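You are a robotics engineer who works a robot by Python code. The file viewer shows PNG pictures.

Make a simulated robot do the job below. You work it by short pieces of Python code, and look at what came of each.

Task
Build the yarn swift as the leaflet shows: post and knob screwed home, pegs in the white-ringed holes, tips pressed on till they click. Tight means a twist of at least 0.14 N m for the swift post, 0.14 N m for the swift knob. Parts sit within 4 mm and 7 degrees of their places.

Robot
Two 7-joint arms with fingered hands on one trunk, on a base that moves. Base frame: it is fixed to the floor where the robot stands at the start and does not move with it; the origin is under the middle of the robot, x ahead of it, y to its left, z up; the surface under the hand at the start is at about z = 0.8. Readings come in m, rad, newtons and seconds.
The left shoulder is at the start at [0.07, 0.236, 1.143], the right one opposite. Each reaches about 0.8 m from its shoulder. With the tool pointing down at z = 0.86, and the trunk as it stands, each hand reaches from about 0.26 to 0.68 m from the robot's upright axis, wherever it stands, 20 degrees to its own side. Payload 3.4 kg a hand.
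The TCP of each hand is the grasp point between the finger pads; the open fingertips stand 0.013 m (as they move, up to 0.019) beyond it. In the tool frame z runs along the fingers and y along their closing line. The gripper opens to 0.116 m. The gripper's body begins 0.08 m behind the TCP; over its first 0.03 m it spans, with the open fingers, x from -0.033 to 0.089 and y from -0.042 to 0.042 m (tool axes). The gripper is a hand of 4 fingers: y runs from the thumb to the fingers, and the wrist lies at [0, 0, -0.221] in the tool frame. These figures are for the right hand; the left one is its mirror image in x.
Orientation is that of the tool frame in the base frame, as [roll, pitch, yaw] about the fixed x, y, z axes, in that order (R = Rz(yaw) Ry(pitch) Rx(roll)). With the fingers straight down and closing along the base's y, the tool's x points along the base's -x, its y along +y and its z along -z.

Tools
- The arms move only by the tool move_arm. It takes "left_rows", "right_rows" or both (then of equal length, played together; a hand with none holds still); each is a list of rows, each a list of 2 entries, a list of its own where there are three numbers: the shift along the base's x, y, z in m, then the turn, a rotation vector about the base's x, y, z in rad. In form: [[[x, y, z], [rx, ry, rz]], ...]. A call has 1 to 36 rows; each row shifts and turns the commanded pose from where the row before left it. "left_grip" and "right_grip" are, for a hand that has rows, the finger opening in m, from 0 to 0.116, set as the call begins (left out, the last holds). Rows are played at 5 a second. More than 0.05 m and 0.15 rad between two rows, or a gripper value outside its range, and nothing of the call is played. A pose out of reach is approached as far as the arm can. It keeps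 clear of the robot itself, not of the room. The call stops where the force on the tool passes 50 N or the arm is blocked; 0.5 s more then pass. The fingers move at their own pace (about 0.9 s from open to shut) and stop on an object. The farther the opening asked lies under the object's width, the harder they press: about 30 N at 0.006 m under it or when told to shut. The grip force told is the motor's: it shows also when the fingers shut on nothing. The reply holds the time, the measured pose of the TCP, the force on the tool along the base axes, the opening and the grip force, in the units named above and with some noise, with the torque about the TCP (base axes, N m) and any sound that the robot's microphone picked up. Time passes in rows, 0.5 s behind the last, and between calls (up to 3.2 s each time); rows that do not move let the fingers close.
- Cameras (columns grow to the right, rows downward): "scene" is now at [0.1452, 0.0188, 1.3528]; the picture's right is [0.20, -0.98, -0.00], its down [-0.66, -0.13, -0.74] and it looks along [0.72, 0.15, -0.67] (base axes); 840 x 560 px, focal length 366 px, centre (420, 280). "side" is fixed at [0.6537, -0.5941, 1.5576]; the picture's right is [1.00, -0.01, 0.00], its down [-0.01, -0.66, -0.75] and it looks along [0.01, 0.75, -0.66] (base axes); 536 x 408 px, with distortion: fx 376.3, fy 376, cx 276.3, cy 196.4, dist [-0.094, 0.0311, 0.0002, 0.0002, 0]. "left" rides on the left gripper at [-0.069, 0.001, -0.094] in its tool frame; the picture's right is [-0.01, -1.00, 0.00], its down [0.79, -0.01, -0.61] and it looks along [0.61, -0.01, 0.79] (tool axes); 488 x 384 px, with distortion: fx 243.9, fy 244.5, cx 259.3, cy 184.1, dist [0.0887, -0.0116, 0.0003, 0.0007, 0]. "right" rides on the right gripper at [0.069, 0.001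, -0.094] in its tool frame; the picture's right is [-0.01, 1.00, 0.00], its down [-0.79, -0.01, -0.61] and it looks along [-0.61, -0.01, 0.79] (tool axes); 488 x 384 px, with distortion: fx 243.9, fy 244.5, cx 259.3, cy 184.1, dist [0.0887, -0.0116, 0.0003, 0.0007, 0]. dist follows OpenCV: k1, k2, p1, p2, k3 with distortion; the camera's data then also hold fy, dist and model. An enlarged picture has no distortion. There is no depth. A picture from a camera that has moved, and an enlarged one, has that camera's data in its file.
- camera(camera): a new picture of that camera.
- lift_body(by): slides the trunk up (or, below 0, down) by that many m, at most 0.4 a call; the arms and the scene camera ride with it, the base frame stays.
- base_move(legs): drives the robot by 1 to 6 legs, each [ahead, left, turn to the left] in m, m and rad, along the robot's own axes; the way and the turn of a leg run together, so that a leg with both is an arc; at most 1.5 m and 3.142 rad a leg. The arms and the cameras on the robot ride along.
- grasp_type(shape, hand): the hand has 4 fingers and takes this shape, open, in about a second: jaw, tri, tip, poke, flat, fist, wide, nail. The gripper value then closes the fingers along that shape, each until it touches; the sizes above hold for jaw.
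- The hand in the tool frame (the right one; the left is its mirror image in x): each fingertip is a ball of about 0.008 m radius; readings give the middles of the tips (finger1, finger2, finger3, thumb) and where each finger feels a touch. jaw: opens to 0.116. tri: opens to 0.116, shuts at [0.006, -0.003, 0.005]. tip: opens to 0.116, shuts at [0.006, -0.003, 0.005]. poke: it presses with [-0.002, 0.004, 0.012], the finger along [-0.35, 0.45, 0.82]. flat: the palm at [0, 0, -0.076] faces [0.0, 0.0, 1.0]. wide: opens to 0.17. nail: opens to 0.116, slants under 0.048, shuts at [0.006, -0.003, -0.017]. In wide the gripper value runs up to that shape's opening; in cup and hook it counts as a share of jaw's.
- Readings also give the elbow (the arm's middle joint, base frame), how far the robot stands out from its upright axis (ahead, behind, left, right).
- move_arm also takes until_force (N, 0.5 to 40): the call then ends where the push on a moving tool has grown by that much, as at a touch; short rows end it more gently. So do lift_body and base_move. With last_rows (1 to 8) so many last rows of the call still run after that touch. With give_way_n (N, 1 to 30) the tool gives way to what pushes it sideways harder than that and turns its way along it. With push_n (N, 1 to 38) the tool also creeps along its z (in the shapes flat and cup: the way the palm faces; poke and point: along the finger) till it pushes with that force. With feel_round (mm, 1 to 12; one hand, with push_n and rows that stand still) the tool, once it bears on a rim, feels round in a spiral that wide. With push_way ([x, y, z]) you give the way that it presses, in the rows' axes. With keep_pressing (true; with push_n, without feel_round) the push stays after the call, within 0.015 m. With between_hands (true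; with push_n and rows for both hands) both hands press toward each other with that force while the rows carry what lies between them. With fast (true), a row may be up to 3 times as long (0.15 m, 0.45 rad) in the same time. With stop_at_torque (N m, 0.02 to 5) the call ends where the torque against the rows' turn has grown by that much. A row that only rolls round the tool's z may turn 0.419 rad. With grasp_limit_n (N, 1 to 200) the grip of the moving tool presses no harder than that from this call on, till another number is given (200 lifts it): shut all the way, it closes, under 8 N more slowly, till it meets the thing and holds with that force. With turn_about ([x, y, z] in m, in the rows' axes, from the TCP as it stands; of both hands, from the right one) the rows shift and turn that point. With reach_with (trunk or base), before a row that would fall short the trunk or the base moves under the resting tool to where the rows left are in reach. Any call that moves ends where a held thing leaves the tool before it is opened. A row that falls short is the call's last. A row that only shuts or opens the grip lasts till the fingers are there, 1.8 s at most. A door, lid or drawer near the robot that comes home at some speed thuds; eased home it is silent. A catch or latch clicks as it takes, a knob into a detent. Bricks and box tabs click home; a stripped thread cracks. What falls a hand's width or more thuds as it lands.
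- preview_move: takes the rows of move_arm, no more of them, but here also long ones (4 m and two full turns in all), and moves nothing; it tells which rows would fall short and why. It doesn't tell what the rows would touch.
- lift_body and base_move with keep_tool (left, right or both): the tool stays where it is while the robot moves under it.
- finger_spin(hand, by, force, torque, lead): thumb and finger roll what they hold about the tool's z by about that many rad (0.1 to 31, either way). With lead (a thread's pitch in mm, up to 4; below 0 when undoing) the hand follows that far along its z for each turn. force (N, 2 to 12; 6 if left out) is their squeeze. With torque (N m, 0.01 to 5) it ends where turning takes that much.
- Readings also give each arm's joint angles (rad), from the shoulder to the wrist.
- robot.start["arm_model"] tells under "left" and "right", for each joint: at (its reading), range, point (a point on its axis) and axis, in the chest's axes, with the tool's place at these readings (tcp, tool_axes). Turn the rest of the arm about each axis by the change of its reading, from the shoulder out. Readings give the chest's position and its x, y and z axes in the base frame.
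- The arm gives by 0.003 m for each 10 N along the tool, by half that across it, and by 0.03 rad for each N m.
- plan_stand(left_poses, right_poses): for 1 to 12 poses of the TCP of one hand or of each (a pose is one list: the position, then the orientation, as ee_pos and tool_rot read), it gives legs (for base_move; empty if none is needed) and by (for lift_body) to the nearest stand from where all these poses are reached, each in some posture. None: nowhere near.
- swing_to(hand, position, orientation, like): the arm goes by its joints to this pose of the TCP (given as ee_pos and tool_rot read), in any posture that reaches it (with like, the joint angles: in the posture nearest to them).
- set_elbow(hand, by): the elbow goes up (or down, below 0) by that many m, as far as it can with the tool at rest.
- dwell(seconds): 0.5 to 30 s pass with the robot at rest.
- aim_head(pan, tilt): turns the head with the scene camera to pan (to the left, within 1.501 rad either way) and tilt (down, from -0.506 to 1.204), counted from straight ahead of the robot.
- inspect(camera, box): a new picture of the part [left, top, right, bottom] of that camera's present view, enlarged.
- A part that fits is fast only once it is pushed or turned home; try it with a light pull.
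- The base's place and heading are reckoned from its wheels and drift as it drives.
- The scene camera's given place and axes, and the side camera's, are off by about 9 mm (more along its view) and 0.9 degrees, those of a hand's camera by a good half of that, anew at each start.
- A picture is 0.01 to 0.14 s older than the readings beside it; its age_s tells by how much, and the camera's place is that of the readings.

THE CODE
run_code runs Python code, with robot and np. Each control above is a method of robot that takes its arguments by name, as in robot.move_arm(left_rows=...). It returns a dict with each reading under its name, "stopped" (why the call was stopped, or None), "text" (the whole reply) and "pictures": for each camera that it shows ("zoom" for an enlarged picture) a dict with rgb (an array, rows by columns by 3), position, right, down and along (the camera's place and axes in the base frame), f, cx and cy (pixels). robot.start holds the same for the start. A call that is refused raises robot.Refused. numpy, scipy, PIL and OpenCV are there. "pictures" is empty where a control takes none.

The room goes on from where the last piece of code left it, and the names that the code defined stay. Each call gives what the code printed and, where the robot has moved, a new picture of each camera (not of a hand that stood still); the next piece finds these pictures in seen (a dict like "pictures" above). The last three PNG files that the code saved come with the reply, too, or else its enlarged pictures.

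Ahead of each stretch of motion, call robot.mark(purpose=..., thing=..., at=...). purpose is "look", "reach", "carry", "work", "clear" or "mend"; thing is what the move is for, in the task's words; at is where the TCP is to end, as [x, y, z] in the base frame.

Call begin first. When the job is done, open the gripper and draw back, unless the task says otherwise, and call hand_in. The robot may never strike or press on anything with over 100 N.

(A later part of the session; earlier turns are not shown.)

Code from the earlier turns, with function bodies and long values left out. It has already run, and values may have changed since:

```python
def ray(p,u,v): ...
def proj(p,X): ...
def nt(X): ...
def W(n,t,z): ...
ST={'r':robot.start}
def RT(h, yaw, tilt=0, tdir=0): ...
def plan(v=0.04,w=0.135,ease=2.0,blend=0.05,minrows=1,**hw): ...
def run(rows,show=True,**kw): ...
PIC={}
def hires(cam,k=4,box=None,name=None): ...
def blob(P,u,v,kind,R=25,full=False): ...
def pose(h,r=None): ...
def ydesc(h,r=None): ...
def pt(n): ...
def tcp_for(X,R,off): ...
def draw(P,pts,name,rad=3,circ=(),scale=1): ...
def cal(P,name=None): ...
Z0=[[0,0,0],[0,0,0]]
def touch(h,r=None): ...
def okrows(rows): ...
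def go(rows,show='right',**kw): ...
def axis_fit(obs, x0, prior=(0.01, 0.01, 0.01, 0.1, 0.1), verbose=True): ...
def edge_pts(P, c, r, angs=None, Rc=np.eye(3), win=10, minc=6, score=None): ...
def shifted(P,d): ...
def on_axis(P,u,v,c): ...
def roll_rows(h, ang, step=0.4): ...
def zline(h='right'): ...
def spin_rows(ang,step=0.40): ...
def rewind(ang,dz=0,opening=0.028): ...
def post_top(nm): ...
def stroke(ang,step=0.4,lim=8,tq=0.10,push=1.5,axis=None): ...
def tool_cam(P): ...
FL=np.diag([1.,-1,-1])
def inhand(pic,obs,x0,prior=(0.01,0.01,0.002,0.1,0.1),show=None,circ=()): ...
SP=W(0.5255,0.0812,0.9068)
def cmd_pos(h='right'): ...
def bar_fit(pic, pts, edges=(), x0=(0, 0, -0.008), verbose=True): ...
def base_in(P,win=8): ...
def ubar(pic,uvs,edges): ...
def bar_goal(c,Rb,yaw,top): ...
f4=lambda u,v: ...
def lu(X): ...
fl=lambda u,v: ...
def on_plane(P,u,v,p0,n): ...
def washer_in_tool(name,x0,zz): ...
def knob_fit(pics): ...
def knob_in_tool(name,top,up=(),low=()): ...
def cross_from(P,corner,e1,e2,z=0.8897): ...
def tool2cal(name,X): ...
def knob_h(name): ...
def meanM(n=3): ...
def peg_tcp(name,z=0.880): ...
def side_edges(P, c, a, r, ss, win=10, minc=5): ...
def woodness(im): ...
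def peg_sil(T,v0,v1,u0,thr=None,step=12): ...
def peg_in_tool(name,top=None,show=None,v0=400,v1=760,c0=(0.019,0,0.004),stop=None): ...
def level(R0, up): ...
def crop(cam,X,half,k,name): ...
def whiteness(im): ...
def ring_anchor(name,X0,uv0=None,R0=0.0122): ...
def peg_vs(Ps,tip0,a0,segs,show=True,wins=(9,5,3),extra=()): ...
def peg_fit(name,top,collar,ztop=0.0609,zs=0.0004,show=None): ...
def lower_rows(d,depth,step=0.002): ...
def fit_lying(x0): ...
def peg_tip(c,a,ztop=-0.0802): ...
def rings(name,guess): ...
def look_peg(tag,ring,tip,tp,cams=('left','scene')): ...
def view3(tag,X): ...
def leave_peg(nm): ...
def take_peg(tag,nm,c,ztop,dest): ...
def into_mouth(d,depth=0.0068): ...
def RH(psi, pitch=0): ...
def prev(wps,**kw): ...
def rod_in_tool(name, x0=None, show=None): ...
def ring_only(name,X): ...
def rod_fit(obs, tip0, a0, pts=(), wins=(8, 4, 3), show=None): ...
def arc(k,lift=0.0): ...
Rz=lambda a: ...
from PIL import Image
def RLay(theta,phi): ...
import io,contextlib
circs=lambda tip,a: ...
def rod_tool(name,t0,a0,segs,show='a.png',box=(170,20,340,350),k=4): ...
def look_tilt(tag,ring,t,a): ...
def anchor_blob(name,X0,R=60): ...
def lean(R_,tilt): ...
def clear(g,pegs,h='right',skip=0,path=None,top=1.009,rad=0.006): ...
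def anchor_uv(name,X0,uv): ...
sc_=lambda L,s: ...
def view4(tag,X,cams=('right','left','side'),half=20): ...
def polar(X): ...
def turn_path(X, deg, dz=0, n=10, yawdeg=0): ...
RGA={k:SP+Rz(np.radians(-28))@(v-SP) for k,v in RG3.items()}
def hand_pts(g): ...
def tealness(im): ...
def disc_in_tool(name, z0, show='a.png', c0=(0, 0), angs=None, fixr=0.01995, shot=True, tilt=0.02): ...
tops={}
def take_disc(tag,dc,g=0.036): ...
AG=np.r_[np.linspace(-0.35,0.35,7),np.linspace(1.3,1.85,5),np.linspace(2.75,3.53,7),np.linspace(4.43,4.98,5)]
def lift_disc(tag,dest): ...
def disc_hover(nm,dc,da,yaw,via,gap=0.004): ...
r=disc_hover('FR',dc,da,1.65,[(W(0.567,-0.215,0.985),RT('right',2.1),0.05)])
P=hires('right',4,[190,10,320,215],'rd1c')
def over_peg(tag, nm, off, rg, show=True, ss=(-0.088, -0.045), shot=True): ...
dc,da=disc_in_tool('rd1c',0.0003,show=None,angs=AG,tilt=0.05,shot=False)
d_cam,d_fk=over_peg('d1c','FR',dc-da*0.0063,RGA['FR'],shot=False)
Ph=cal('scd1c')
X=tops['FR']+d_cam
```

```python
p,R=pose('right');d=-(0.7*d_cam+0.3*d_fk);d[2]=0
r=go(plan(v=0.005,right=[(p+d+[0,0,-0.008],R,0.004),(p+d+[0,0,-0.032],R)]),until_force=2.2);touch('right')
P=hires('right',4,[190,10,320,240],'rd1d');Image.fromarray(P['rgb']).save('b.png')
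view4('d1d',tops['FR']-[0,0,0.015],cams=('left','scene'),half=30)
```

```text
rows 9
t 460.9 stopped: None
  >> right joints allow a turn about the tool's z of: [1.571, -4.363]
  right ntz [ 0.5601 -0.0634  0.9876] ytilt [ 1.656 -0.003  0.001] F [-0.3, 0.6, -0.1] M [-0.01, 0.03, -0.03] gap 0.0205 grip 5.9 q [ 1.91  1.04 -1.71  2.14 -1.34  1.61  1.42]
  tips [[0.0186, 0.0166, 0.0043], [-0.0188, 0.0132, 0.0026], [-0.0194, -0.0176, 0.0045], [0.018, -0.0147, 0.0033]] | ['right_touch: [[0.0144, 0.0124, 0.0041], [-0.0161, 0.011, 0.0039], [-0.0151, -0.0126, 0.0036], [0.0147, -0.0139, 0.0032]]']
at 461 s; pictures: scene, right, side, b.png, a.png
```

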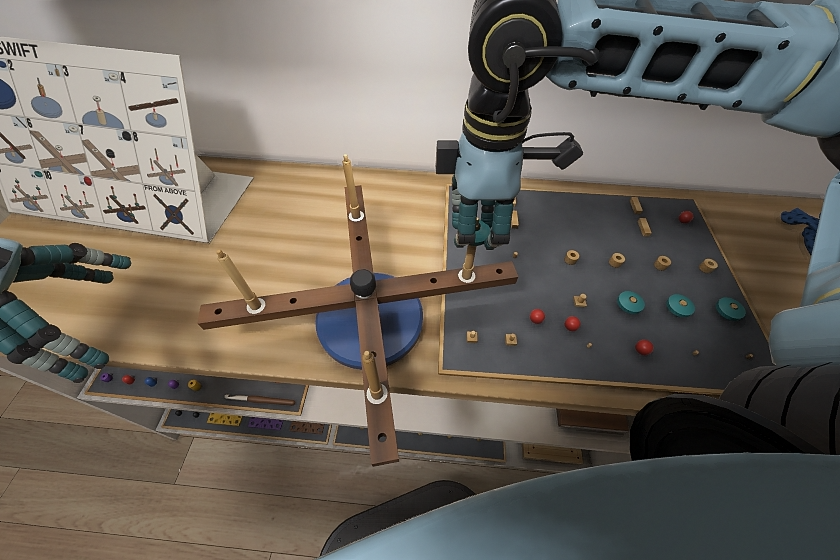

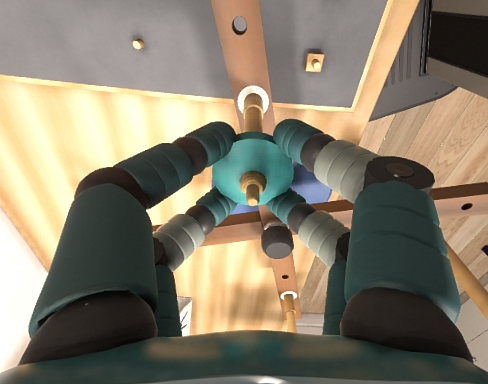

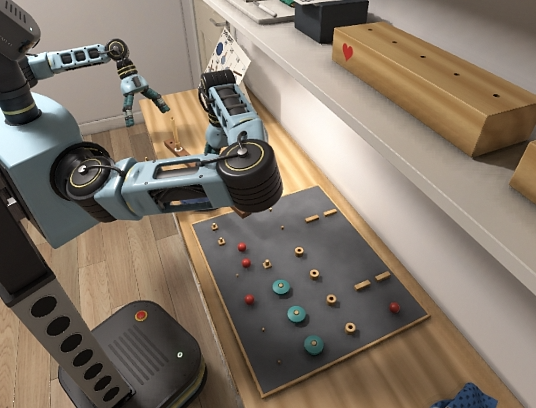

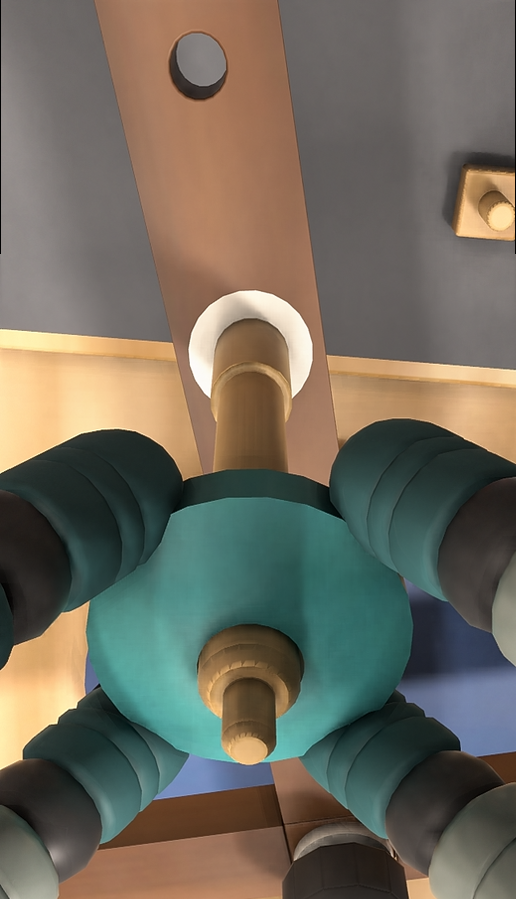

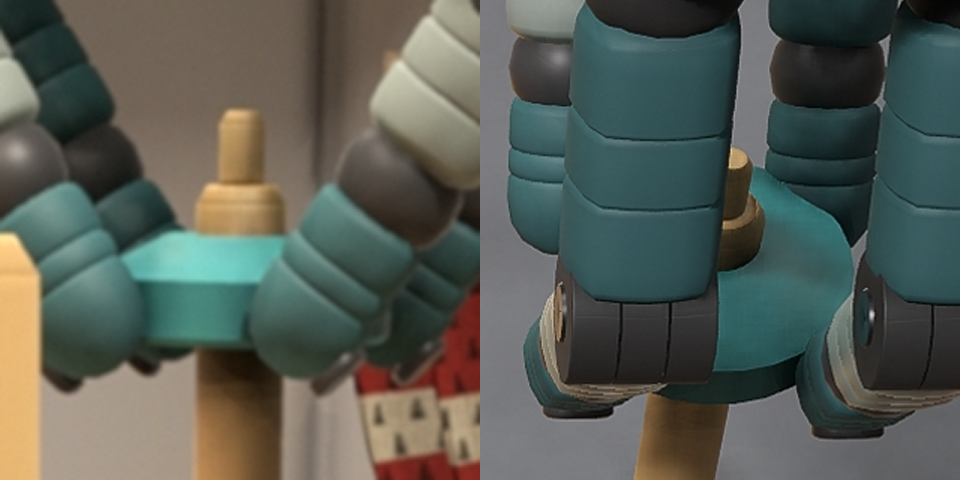

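```python
T=tool_cam(PIC['rd1d']);Xp=FL@on_axis(T,250,750,FL@dc);print('pin top in tool',Xp)
p,R=pose('right');dz=-(0.0745+Xp[2]);print(dz)
r=go(plan(v=0.005,right=[(p+[0,0,dz],R)]),until_force=2.2);touch('right')
view4('d1e',RGA['FR']+[0,0,0.03],cams=('left','scene'),half=30)
```

```text
pin top in tool [ 0.001   0.0001 -0.02  ]
-0.05446764971556274
rows 13
t 464.0 stopped: None
  >> right joints allow a turn about the tool's z of: [1.571, -4.363]
  right ntz [ 0.56   -0.0623  0.9328] ytilt [ 1.656 -0.003  0.001] F [-0.4, -0.3, -0.2] M [0.01, -0.02, 0.0] gap 0.0203 grip 6.4 q [ 1.8   1.05 -1.77  2.16 -1.48  1.51  1.43]
  tips [[0.0186, 0.0166, 0.0043], [-0.0188, 0.0132, 0.0026], [-0.0194, -0.0176, 0.0045], [0.0194, -0.0151, 0.0025]] | ['right_touch: [[0.0145, 0.0126, 0.0038], [-0.0159, 0.0099, 0.0032], [-0.0151, -0.0123, 0.0046], [0.0169, -0.0125, 0.0033]]']
at 464 s; pictures: scene, right, side, a.png
```

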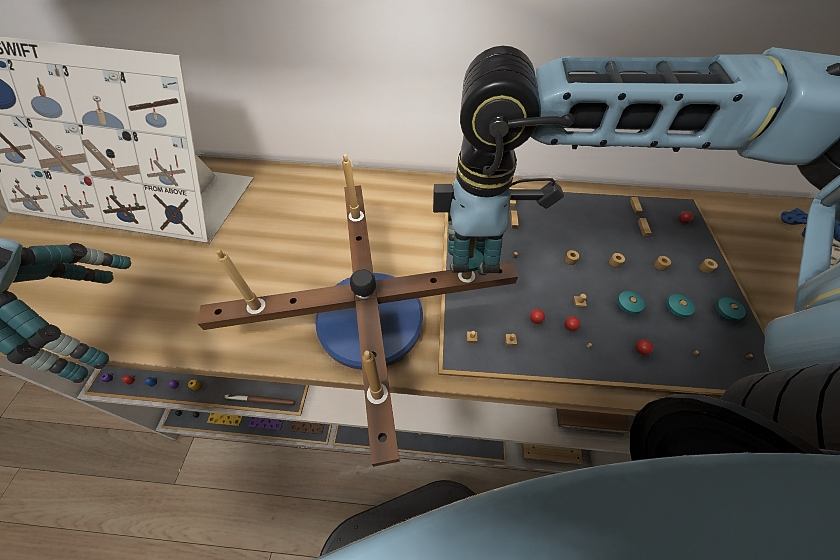

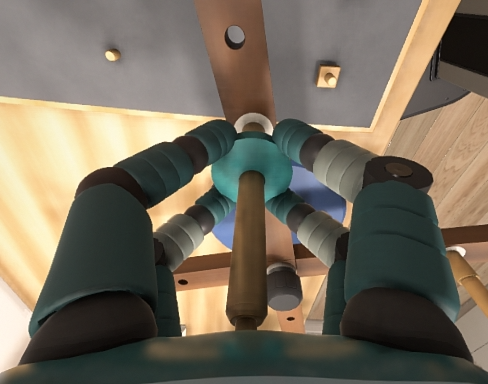

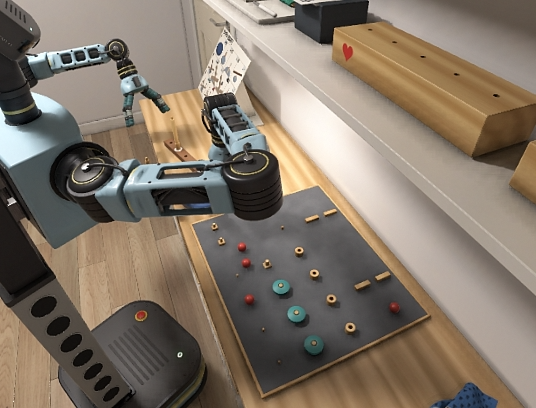

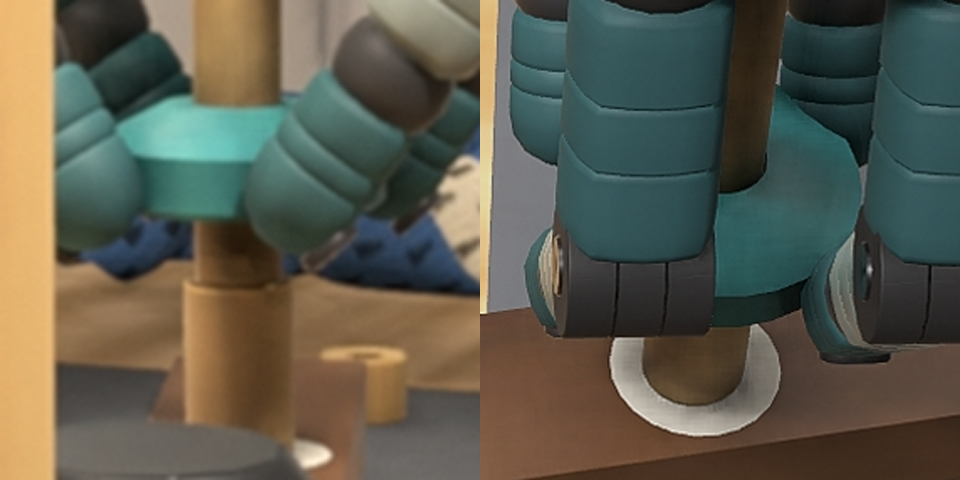

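```python
def leave_to(nm,thing,dest,Q,via=(),g=0.046,zend=0.8225,rise=0.014,top=1.009):
    p,R=pose('right')
    wps=[(p+R[:,0]*0.012+[0,0,rise*0.8],R,0.008),(p+R[:,0]*0.075+[0,0,rise],R,0.02)]+list(via)+[(dest+[0,0,0.045],Q,0.035),(dest,Q)]
    rows=plan(v=0.04,right=wps);o=clear(g,tops,skip=2,top=top)
    assert min(v[0] for v in o.values())>0.006 and okrows(rows)
    robot.mark(purpose='clear',thing=nm,at=[float(v) for v in wps[1][0]])
    r=run({'right_rows':[Z0,[[0,0,0.003],[0,0,0]]]},'right',right_grip=g)
    robot.mark(purpose='reach',thing=thing,at=[float(dest[0]),float(dest[1]),zend])
    return go(plan(v=0.04,right=wps))
RD=RT('right',1.65);d2=pt('d2').copy();d2[2]=0.838
r=leave_to('teal disc','teal disc',d2,RD)
dc,da=disc_in_tool('rd2',0.019,show='b.png')
view4('d1f',RGA['FR']+[0,0,0.025],cams=('left','scene','side'),half=30)
```

```text
clear {'FR': (0.013, 2), 'NR': (0.165, 2), 'NL': (0.269, 2), 'FL': (0.18, 2), 'shelf': (0.078, 3)}
t 465.6 stopped: None
  >> right joints allow a turn about the tool's z of: [1.571, -4.363]
  right ntz [ 0.5606 -0.0627  0.9346] ytilt [ 1.656 -0.003  0.001] F [-0.7, -0.5, 0.5] M [0.02, -0.02, 0.01] gap 0.047 grip 0.1 q [ 1.8   1.05 -1.77  2.16 -1.47  1.51  1.43]
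rows 11
t 468.3 stopped: None
  >> right joints allow a turn about the tool's z of: [2.443, -3.491]
  right ntz [ 0.5767 -0.3429  0.8367] ytilt [ 1.647 -0.004  0.001] F [0.4, -1.4, 0.1] M [-0.01, -0.03, 0.01] gap 0.0471 grip 0.0 q [ 1.73  1.95 -1.96  2.13 -1.75  1.4   0.55]
 disc rim top [ 0.0004 -0.0012  0.0156] up [ 0.0009  0.005  -1.    ] n 48 20
at 468 s; pictures: scene, right, side, b.png, a.png
```

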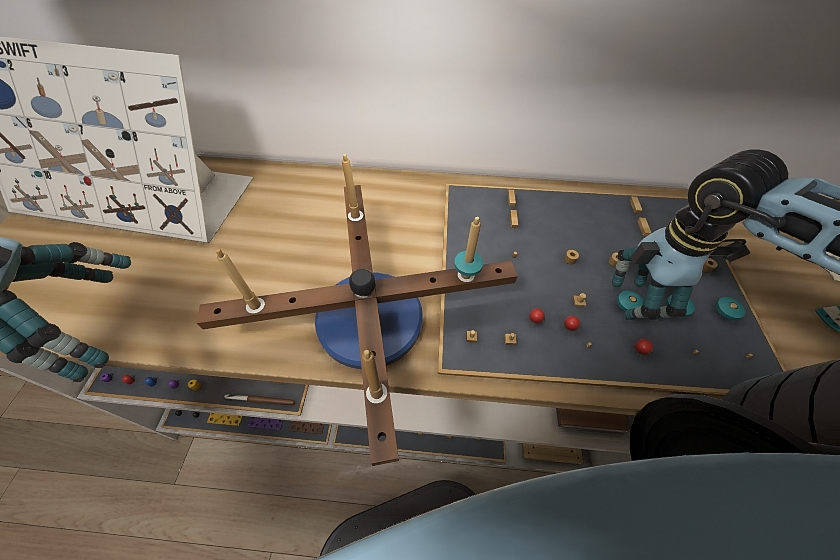

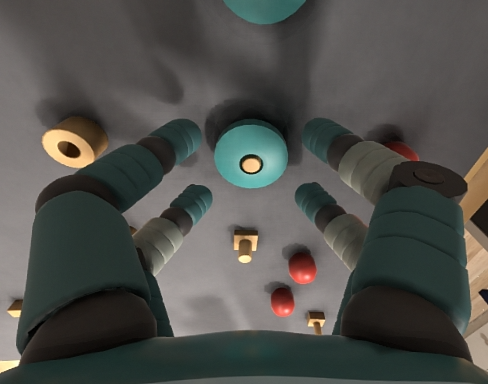

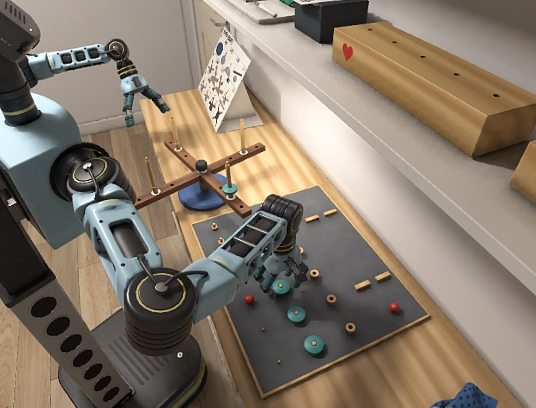

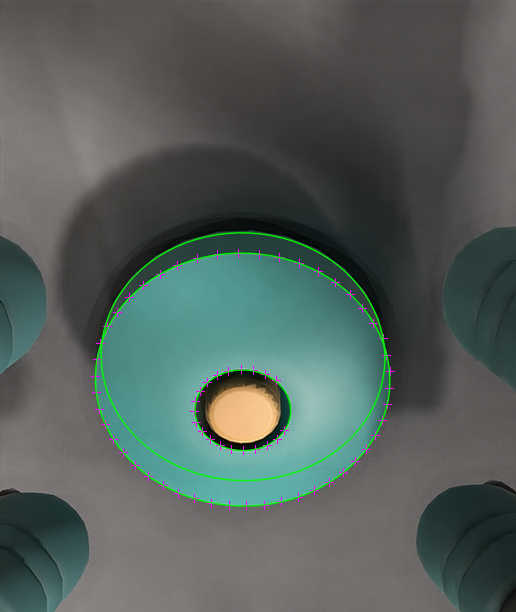

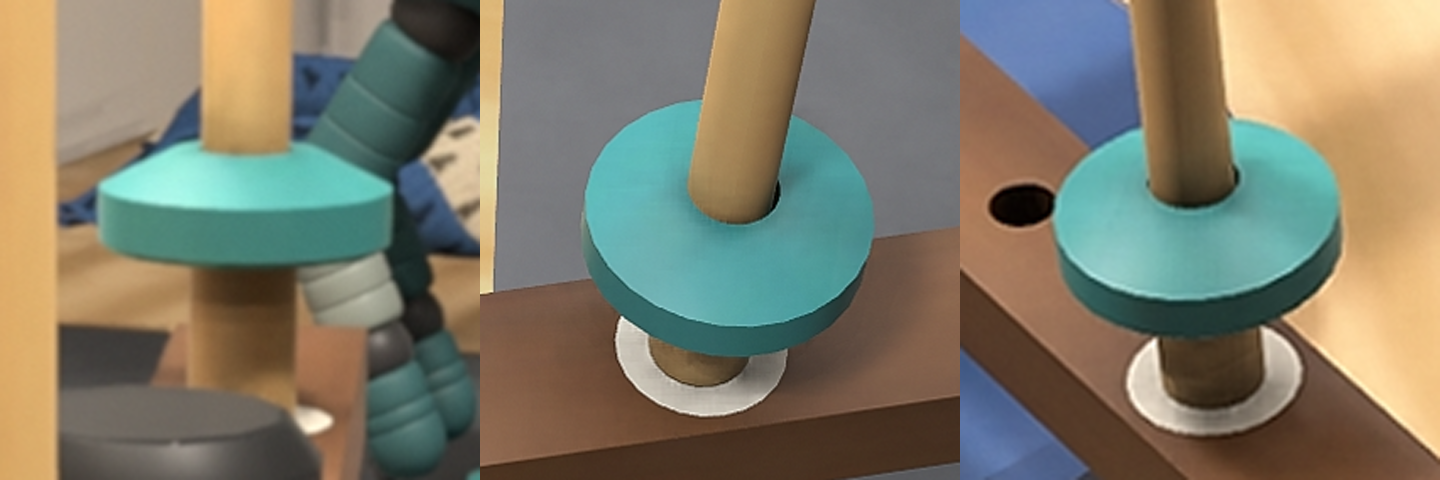

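```python
def remeasure(tag,use):
    global RGA,tops
    ds=[]
    for nm in use:
        crop('scene',RGA[nm],(20,20),6,'hr'+tag+nm)
        with contextlib.redirect_stdout(io.StringIO()):
            _,X=ring_anchor('hr'+tag+nm,RGA[nm],uv0=blob(cal('hr'+tag+nm),*proj(cal('hr'+tag+nm),RGA[nm]),'white',70))
        ds.append((polar(X)[0]-polar(RGA[nm])[0]+180)%360-180);print('  ',nm,nt(X-RGA[nm]),np.round(polar(X),4))
    d=np.radians(np.mean(ds));print('  turn',np.round(ds,2))
    RGA={k:SP+Rz(d)@(v-SP) for k,v in RGA.items()};tops={k:SP+Rz(d)@(v-SP) for k,v in tops.items()}
remeasure('2',('NL','NR','FL'))
r,c=take_disc('2',dc)
assert abs(c[0])<0.002 and abs(c[1])<0.002 and -0.001<c[2]<0.003
dc,da=lift_disc('2',tops['NL'])
```

```text
NL [0.0005 0.0002 0.    ] [103.5666   0.1506]
   NR [ 0.0001 -0.0001  0.    ] [194.0366   0.15  ]
   FL [0.0016 0.0002 0.    ] [13.8492  0.1511]
  turn [-0.19  0.05 -0.06]
rows 5
t 469.7 stopped: None
  >> right joints allow a turn about the tool's z of: [2.443, -3.491]
  right ntz [ 0.5786 -0.3432  0.824 ] ytilt [ 1.647 -0.004  0.001] F [-0.4, -0.4, 0.5] M [-0.02, -0.02, 0.02] gap 0.0354 grip 0.1 q [ 1.71  1.93 -1.99  2.11 -1.76  1.35  0.56]
 disc rim top [0.0002 0.0007 0.0028] up [ 0.0013  0.0015 -1.    ] n 24 20
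t 471.4 stopped: None
  >> right joints allow a turn about the tool's z of: [2.443, -3.491]
  right ntz [ 0.5786 -0.3432  0.824 ] ytilt [ 1.647 -0.004  0.001] F [-0.2, -1.2, -0.8] M [0.03, 0.01, -0.03] gap 0.0193 grip 6.3 q [ 1.71  1.93 -1.99  2.11 -1.76  1.35  0.56]
  tips [[0.0189, 0.0132, 0.0026], [-0.0188, 0.0167, 0.0034], [-0.0188, -0.0149, 0.0026], [0.0193, -0.0165, 0.0039]] | ['right_mean force: [0.03, 0.06, 0.14]', 'right_touch: [[0.0162, 0.0111, 0.0035], [-0.0149, 0.0129, 0.004], [-0.0159, -0.0121, 0.0027], [0.0154, -0.0127, 0.0046]]']
rows 5
t 473.0 stopped: None
  >> right joints allow a turn about the tool's z of: [2.443, -3.491]
  right ntz [ 0.5775 -0.3419  0.8601] ytilt [ 1.647 -0.004  0.001] F [0.0, -0.3, -0.3] M [-0.02, -0.03, 0.05] gap 0.0191 grip 6.1 q [ 1.73  1.96 -1.88  2.15 -1.71  1.47  0.55]
  tips [[0.0184, 0.0133, 0.0036], [-0.0188, 0.0167, 0.0034], [-0.0188, -0.0149, 0.0026], [0.0193, -0.0165, 0.0039]] | ['right_touch: [[0.0163, 0.0112, 0.0028], [-0.0152, 0.0125, 0.0042], [-0.0157, -0.0121, 0.0023], [0.0146, -0.0133, 0.0038]]']
 disc rim top [ 0.0003 -0.0002  0.0023] up [ 0.0061  0.0052 -1.    ] n 21 23
at 473 s; pictures: scene, right, side, b.png, a.png
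```

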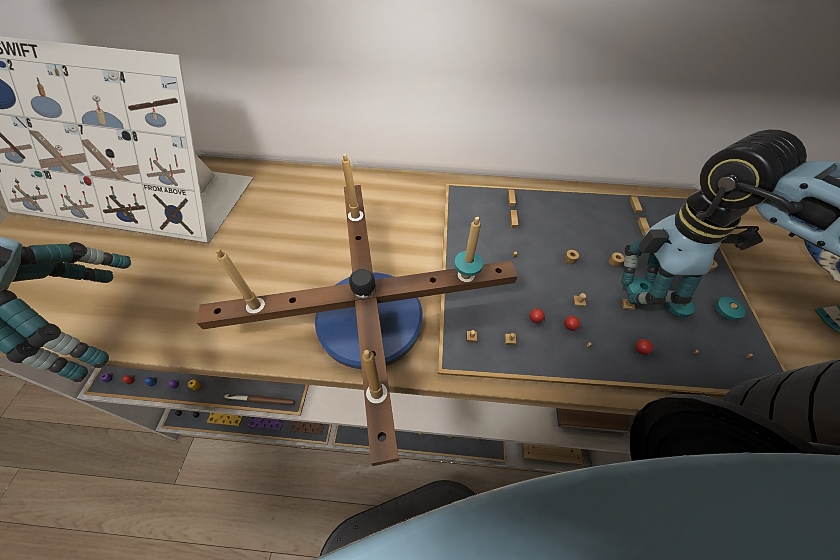

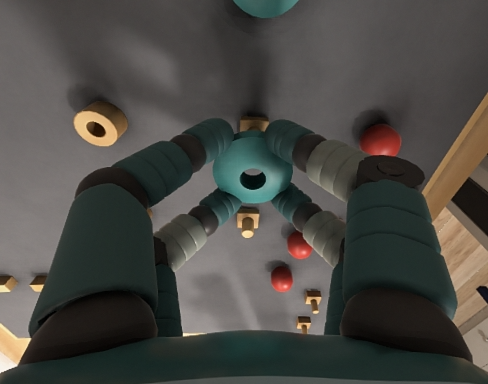

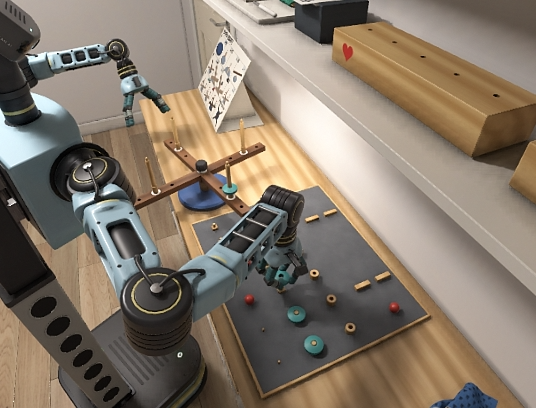

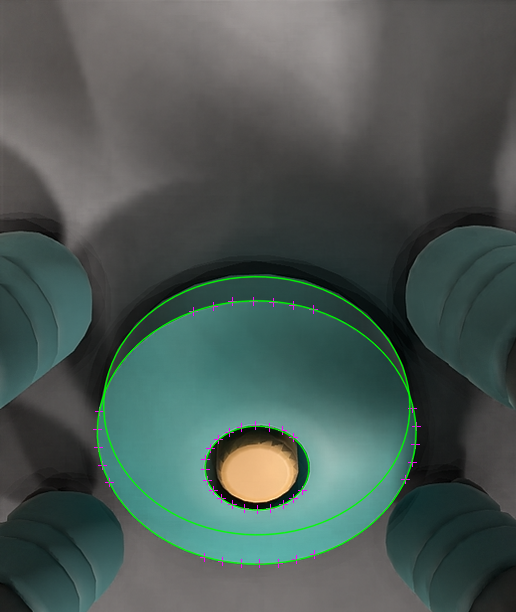

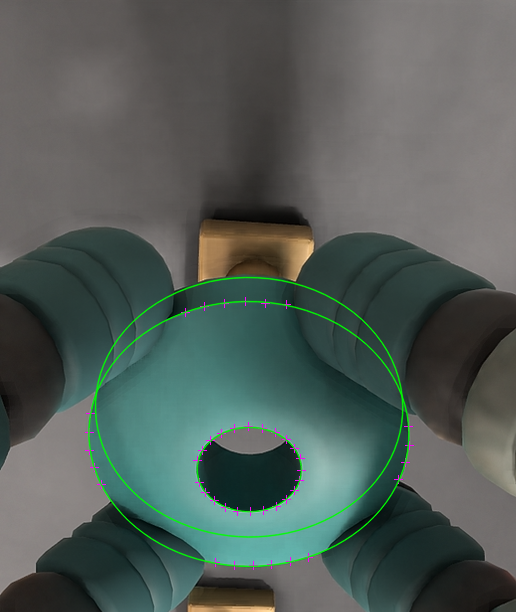

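```python
r=disc_hover('NL',dc,da,1.75,[(W(0.54,-0.19,1.035),RD,0.08),(W(0.505,0.0,1.04),RT('right',1.7),0.05)]);print(nt(r['right_elbow']))
hires('right',4,[190,10,320,215],'rd2c')
dc,da=disc_in_tool('rd2c',dc[2],show='b.png',angs=AG,tilt=0.03,shot=False)
d_cam,d_fk=over_peg('d2c','NL',dc-da*0.0063,RGA['NL'],shot=False)
view4('d2c',tops['NL'],cams=('left','scene'),half=40)
```

```text
clear {'FR': (0.022, 11), 'NR': (0.083, 14), 'NL': (0.011, 19), 'FL': (0.124, 17), 'shelf': (0.058, 7)}
rows 21
t 478.7 stopped: None
  >> right joints allow a turn about the tool's z of: [1.571, -4.538]
  right ntz [0.4926 0.229  1.0194] ytilt [ 1.756 -0.001 -0.005] F [0.4, -0.7, 0.7] M [0.02, 0.02, 0.0] gap 0.0186 grip 6.0 q [ 1.88 -0.06 -1.63  1.21 -1.25  1.61  1.5 ]
  tips [[0.019, 0.0126, 0.004], [-0.0188, 0.0167, 0.0034], [-0.0188, -0.0149, 0.0026], [0.0193, -0.0165, 0.0039]] | ['right_touch: [[0.0161, 0.0111, 0.0036], [-0.016, 0.0132, 0.0037], [-0.0164, -0.0136, 0.0033], [0.0147, -0.0131, 0.0038]]']
[ 0.4971 -0.0754  1.2202]
 disc rim top [ 0.0004 -0.0007  0.0019] up [ 0.0155 -0.0078 -0.9998] n 22 21
   rd2c ring [0.49   0.2264 0.8897] r 0.0125 inl 37 / 37
  shaft lateral mm -0.05 20 0.21
  offset by hand cam [0.0018 0.0034 0.0039] by joints [0.0021 0.0023 0.0039]
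at 479 s; pictures: scene, right, side, b.png, a.png
```

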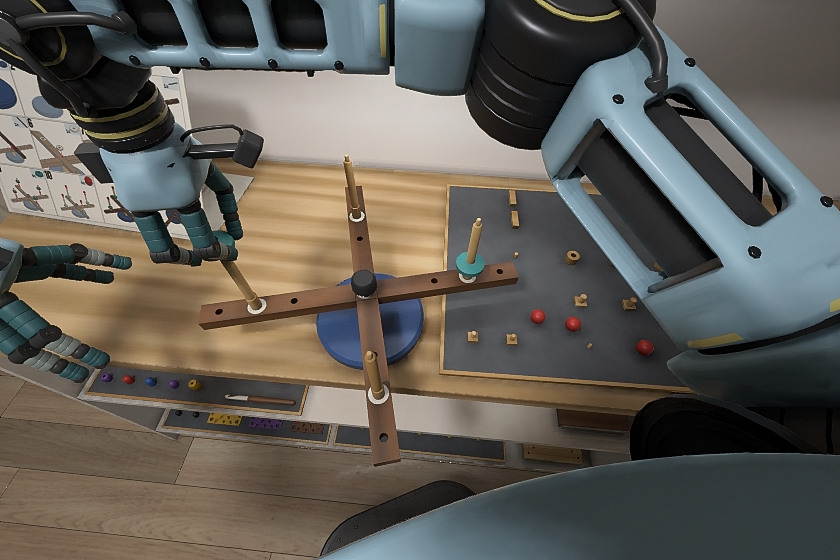

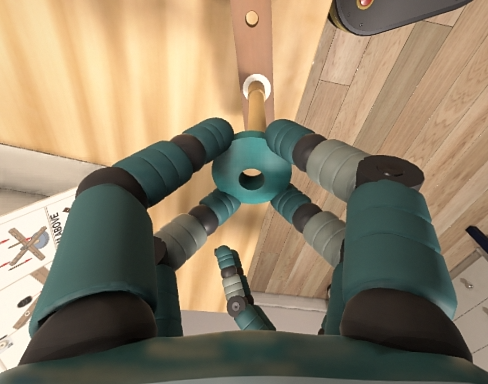

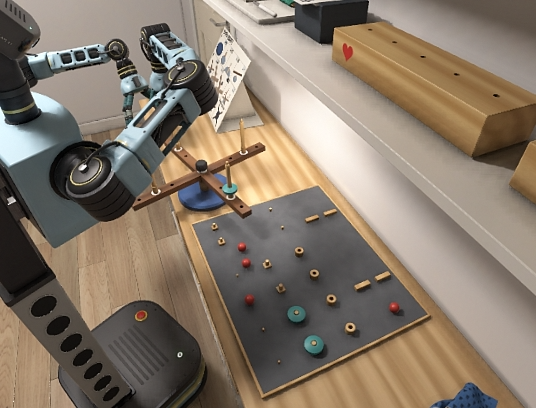

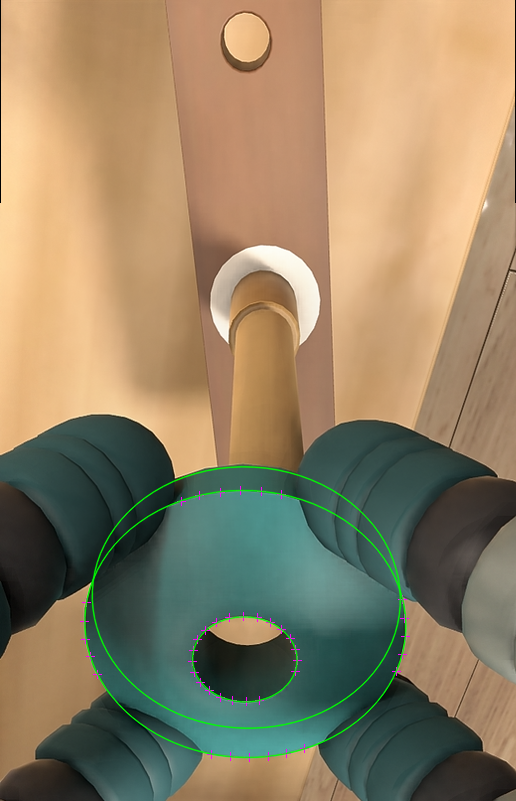

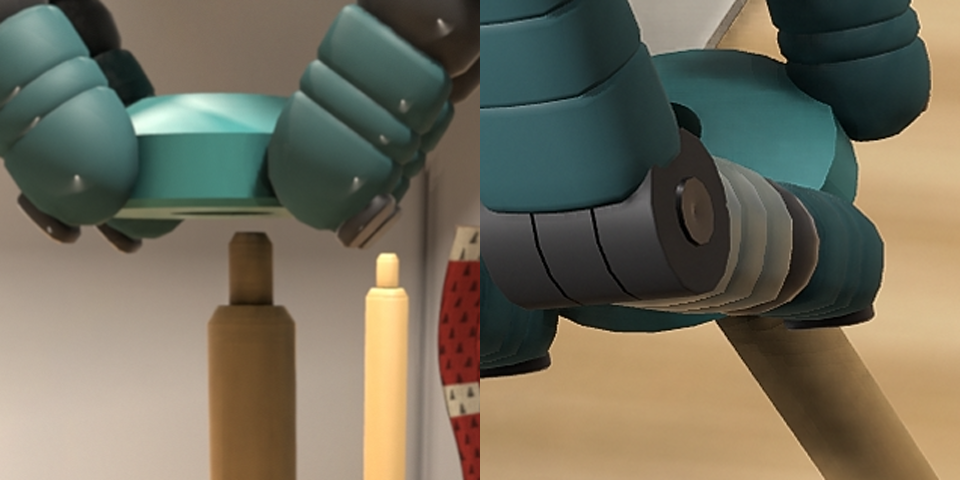

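```python
Pl=cal('led2c');print(nt(Pl['position']),nt(Pl['along']))
X=tops['NL']+d_cam
draw(Pl,[tops['NL']],'a.png',circ=[(X,0.02),(X,0.0063),(X+[0,0,0.0063],0.02),(tops['NL']-[0,0,0.02],0.006)],scale=2)
Ph=cal('scd2c')
draw(Ph,[],'b.png',circ=[(X,0.02),(X+[0,0,0.0063],0.02),(X+[0,0,0.0114],0.0063),(tops['NL']-[0,0,0.03],0.006),(tops['NL']-[0,0,0.05],0.006)],scale=2)
```

```text
[0.3942 0.4717 1.0036] [ 0.2975 -0.8781 -0.3747]
at 479 s; pictures: a.png, b.png
```

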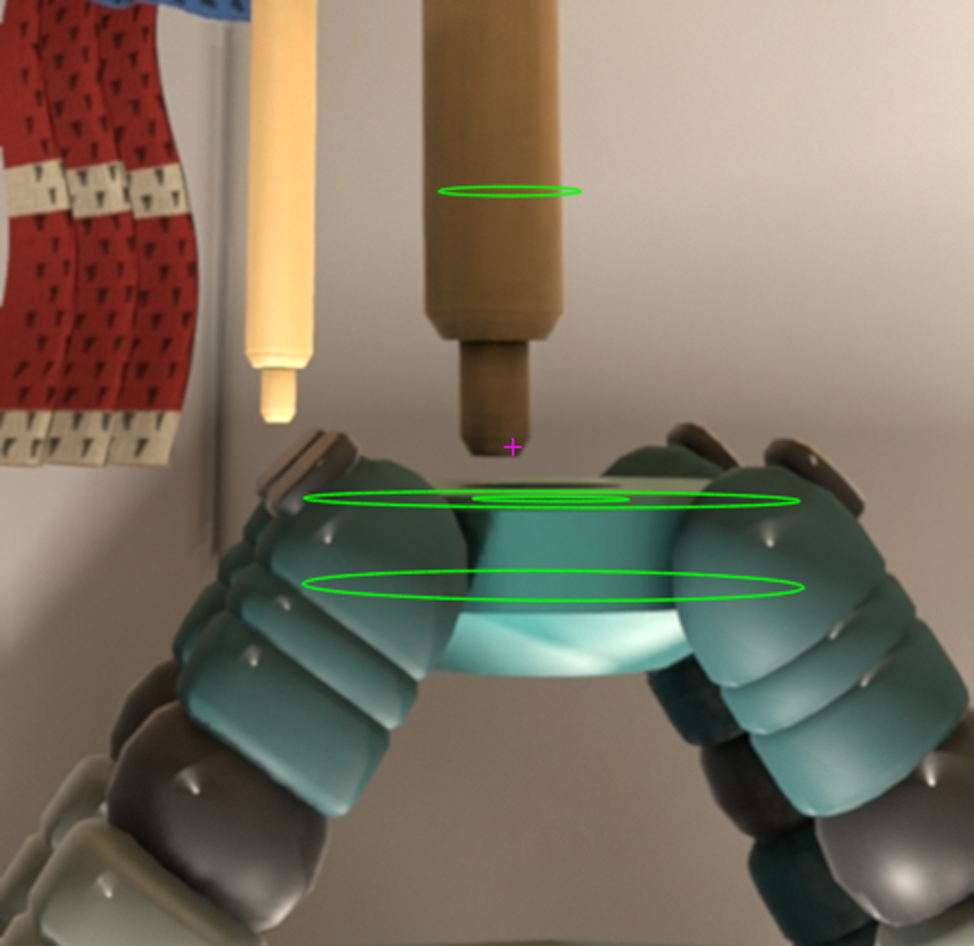

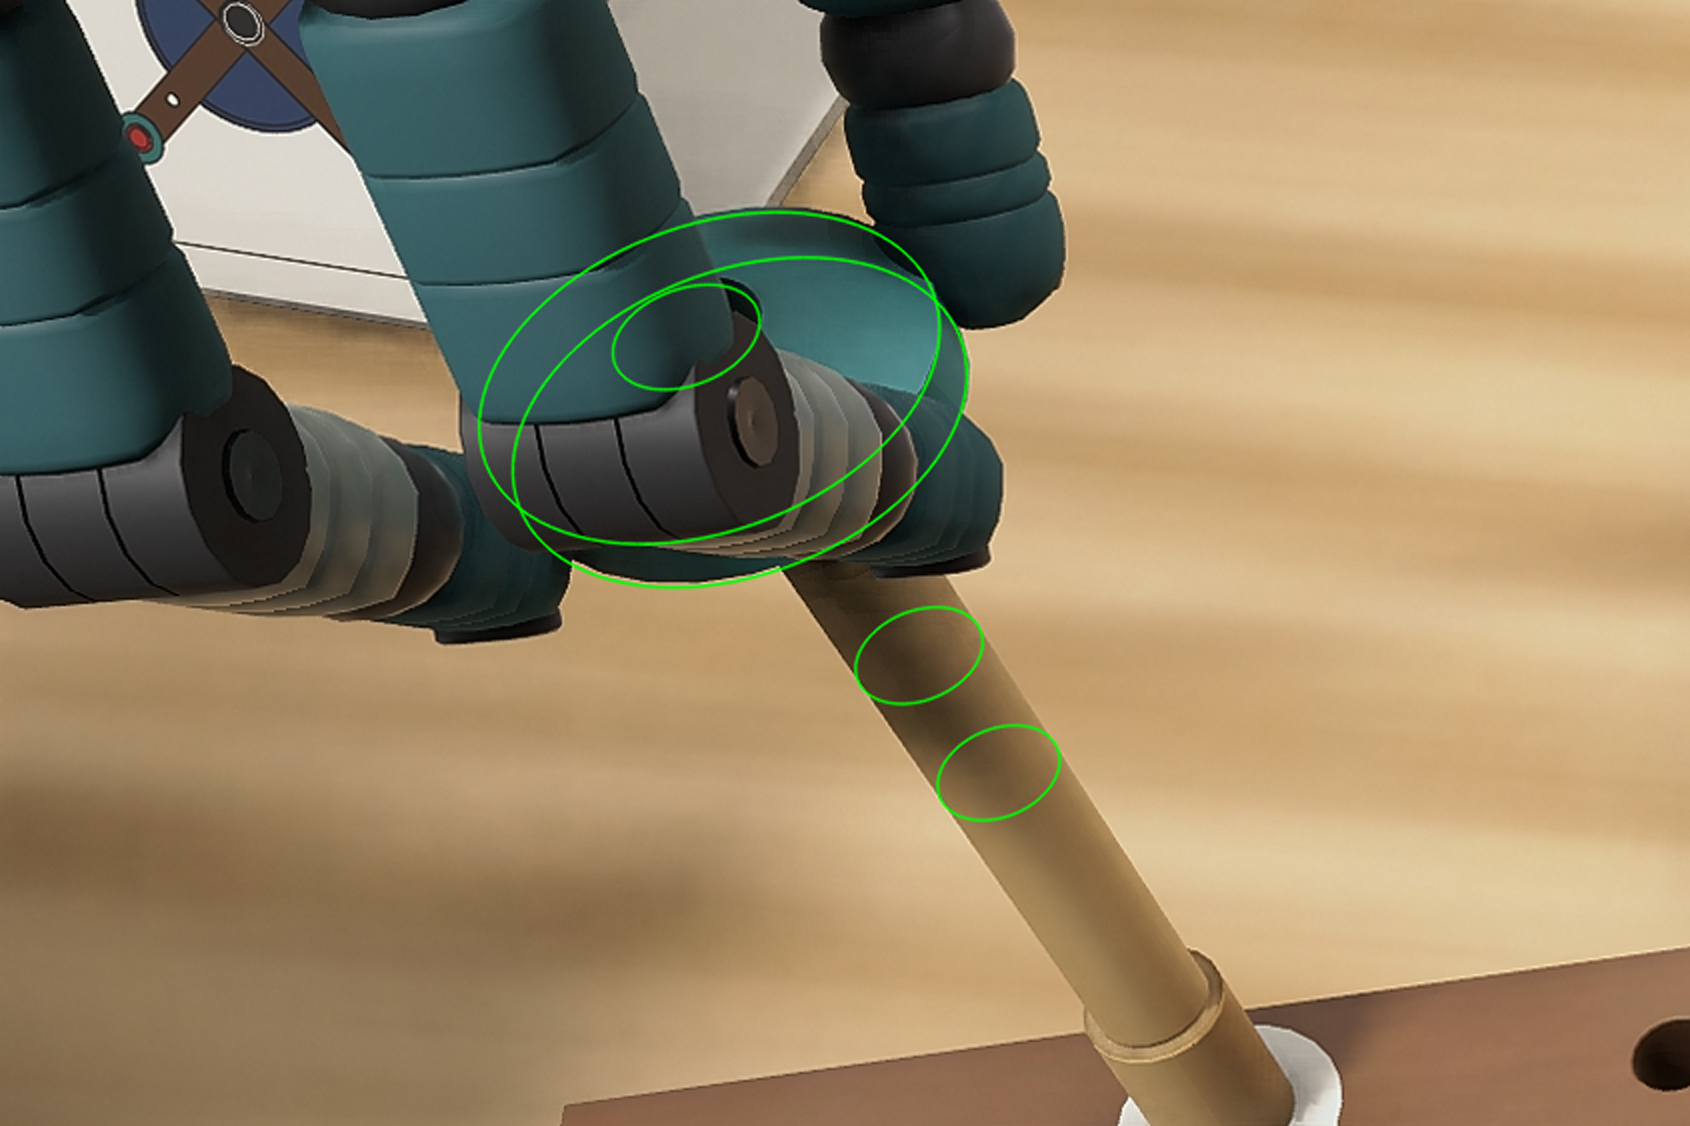

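```python
def thread(d,zend=0.9335):
    p,R=pose('right');d=np.r_[d[:2],0];z=ST['r']['right_ee_pos'][2]
    rows=[[list(d*0.6),[0,0,0]],[list(d*0.4+[0,0,-0.001]),[0,0,0]]] if np.linalg.norm(d)>0.0012 else [[list(d+[0,0,-0.001]),[0,0,0]]]
    L_=z-0.001-zend;steps=[0.003,0.004,0.004,0.004,0.004];n=int(np.ceil((L_-sum(steps))/0.005));steps+=[(L_-sum(steps))/n]*n
    r=go({'right_rows':rows+[[[0,0,-s],[0,0,0]] for s in steps]},until_force=2.2);touch('right');return r
r=thread(W(-0.0023,-0.0036,0))
view4('d2e',RGA['NL']+[0,0,0.03],cams=('left','scene'),half=40)
```

```text
rows 21
t 483.6 stopped: None
  >> right joints allow a turn about the tool's z of: [1.745, -4.538]
  right ntz [0.4889 0.2245 0.9333] ytilt [ 1.756 -0.001 -0.005] F [-0.4, 0.3, -0.5] M [-0.02, 0.02, 0.0] gap 0.019 grip 6.2 q [ 1.75 -0.04 -1.74  1.31 -1.35  1.45  1.56]
  tips [[0.0191, 0.0137, 0.0029], [-0.0188, 0.0167, 0.0034], [-0.0188, -0.0149, 0.0026], [0.0193, -0.0165, 0.0039]] | ['right_touch: [[0.0162, 0.0114, 0.0034], [-0.0153, 0.0133, 0.0045], [-0.0161, -0.0128, 0.0023], [0.0137, -0.0128, 0.0032]]']
at 484 s; pictures: scene, right, side, a.png
```

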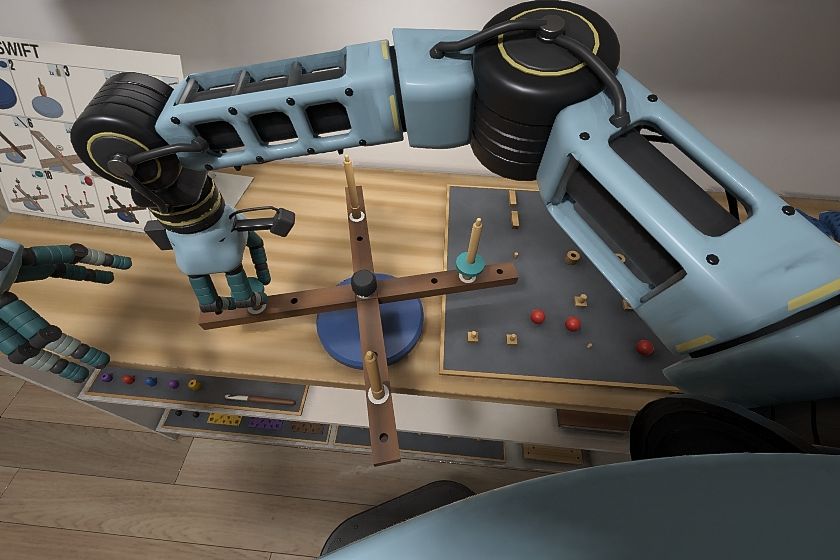

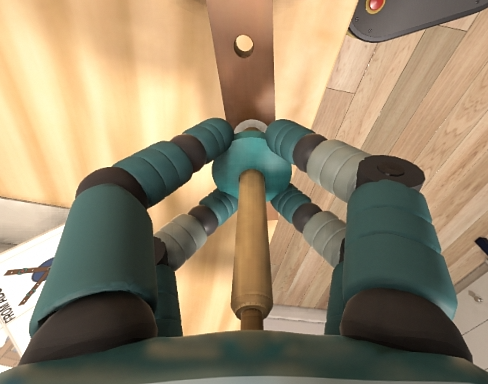

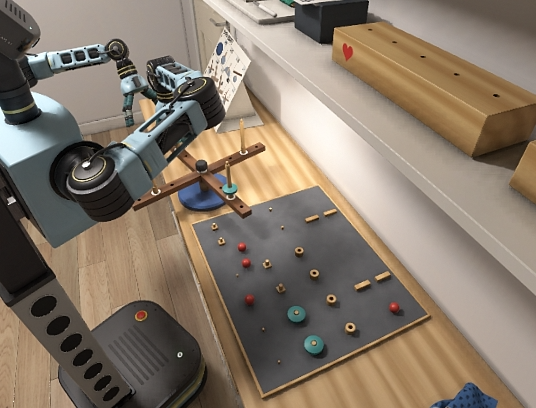

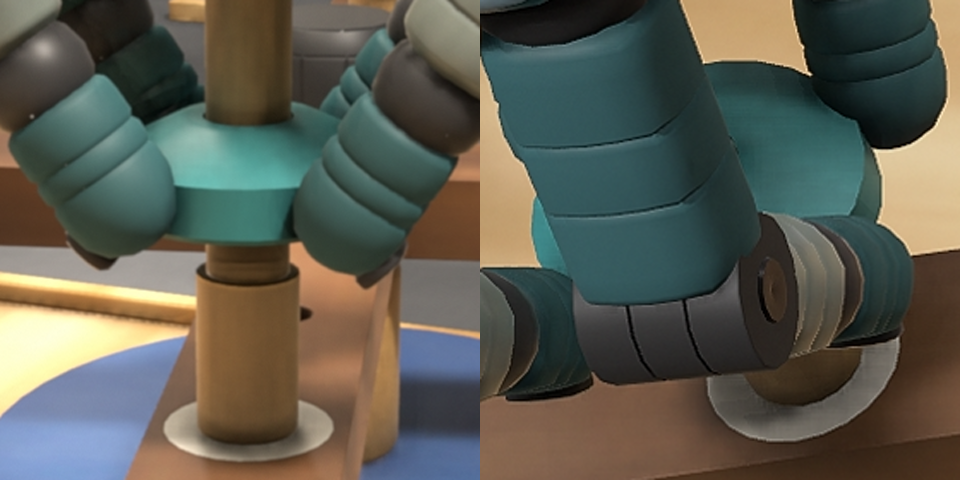

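```python
p,R=pose('right');print(nt(p),ST['r']['clock'],ST['r']['right_finger_gap'])
assert np.linalg.norm(nt(p)-[0.4889,0.2245,0.9333])<0.004
RD=RT('right',1.65);d3=pt('d3').copy();d3[2]=0.837
r=leave_to('teal disc','teal disc',d3,RD,via=[(W(0.515,0.03,1.04),RT('right',1.72),0.04),(W(0.545,-0.17,1.04),RT('right',1.68),0.07)],rise=0.022)
dc,da=disc_in_tool('rd3',0.016,show='b.png')
view4('d2f',RGA['NL']+[0,0,0.025],cams=('left','scene','side'),half=40)
```

```text
[0.4887 0.2241 0.9326] 483.6 0.019
 clear {'FR': (0.011, 9), 'NR': (0.071, 5), 'NL': (0.017, 2), 'FL': (0.096, 4), 'shelf': (0.051, 13)}
t 485.2 stopped: None
  >> right joints allow a turn about the tool's z of: [1.745, -4.538]
  right ntz [0.4881 0.225  0.9354] ytilt [ 1.756 -0.001 -0.005] F [0.1, -0.2, 0.2] M [-0.04, -0.01, 0.01] gap 0.0459 grip 0.1 q [ 1.76 -0.04 -1.73  1.31 -1.35  1.46  1.56]
rows 22
t 490.6 stopped: None
  >> right joints allow a turn about the tool's z of: [2.793, -3.142]
  right ntz [ 0.5773 -0.4233  0.8366] ytilt [1.646 0.005 0.001] F [0.0, -0.9, 0.5] M [0.01, 0.01, 0.02] gap 0.0459 grip 0.1 q [ 1.85  2.1  -2.    1.98 -1.77  1.45  0.26]
 disc rim top [0.001  0.0009 0.015 ] up [ 0.0021 -0.0033 -1.    ] n 48 19
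at 491 s; pictures: scene, right, side, b.png, a.png
```

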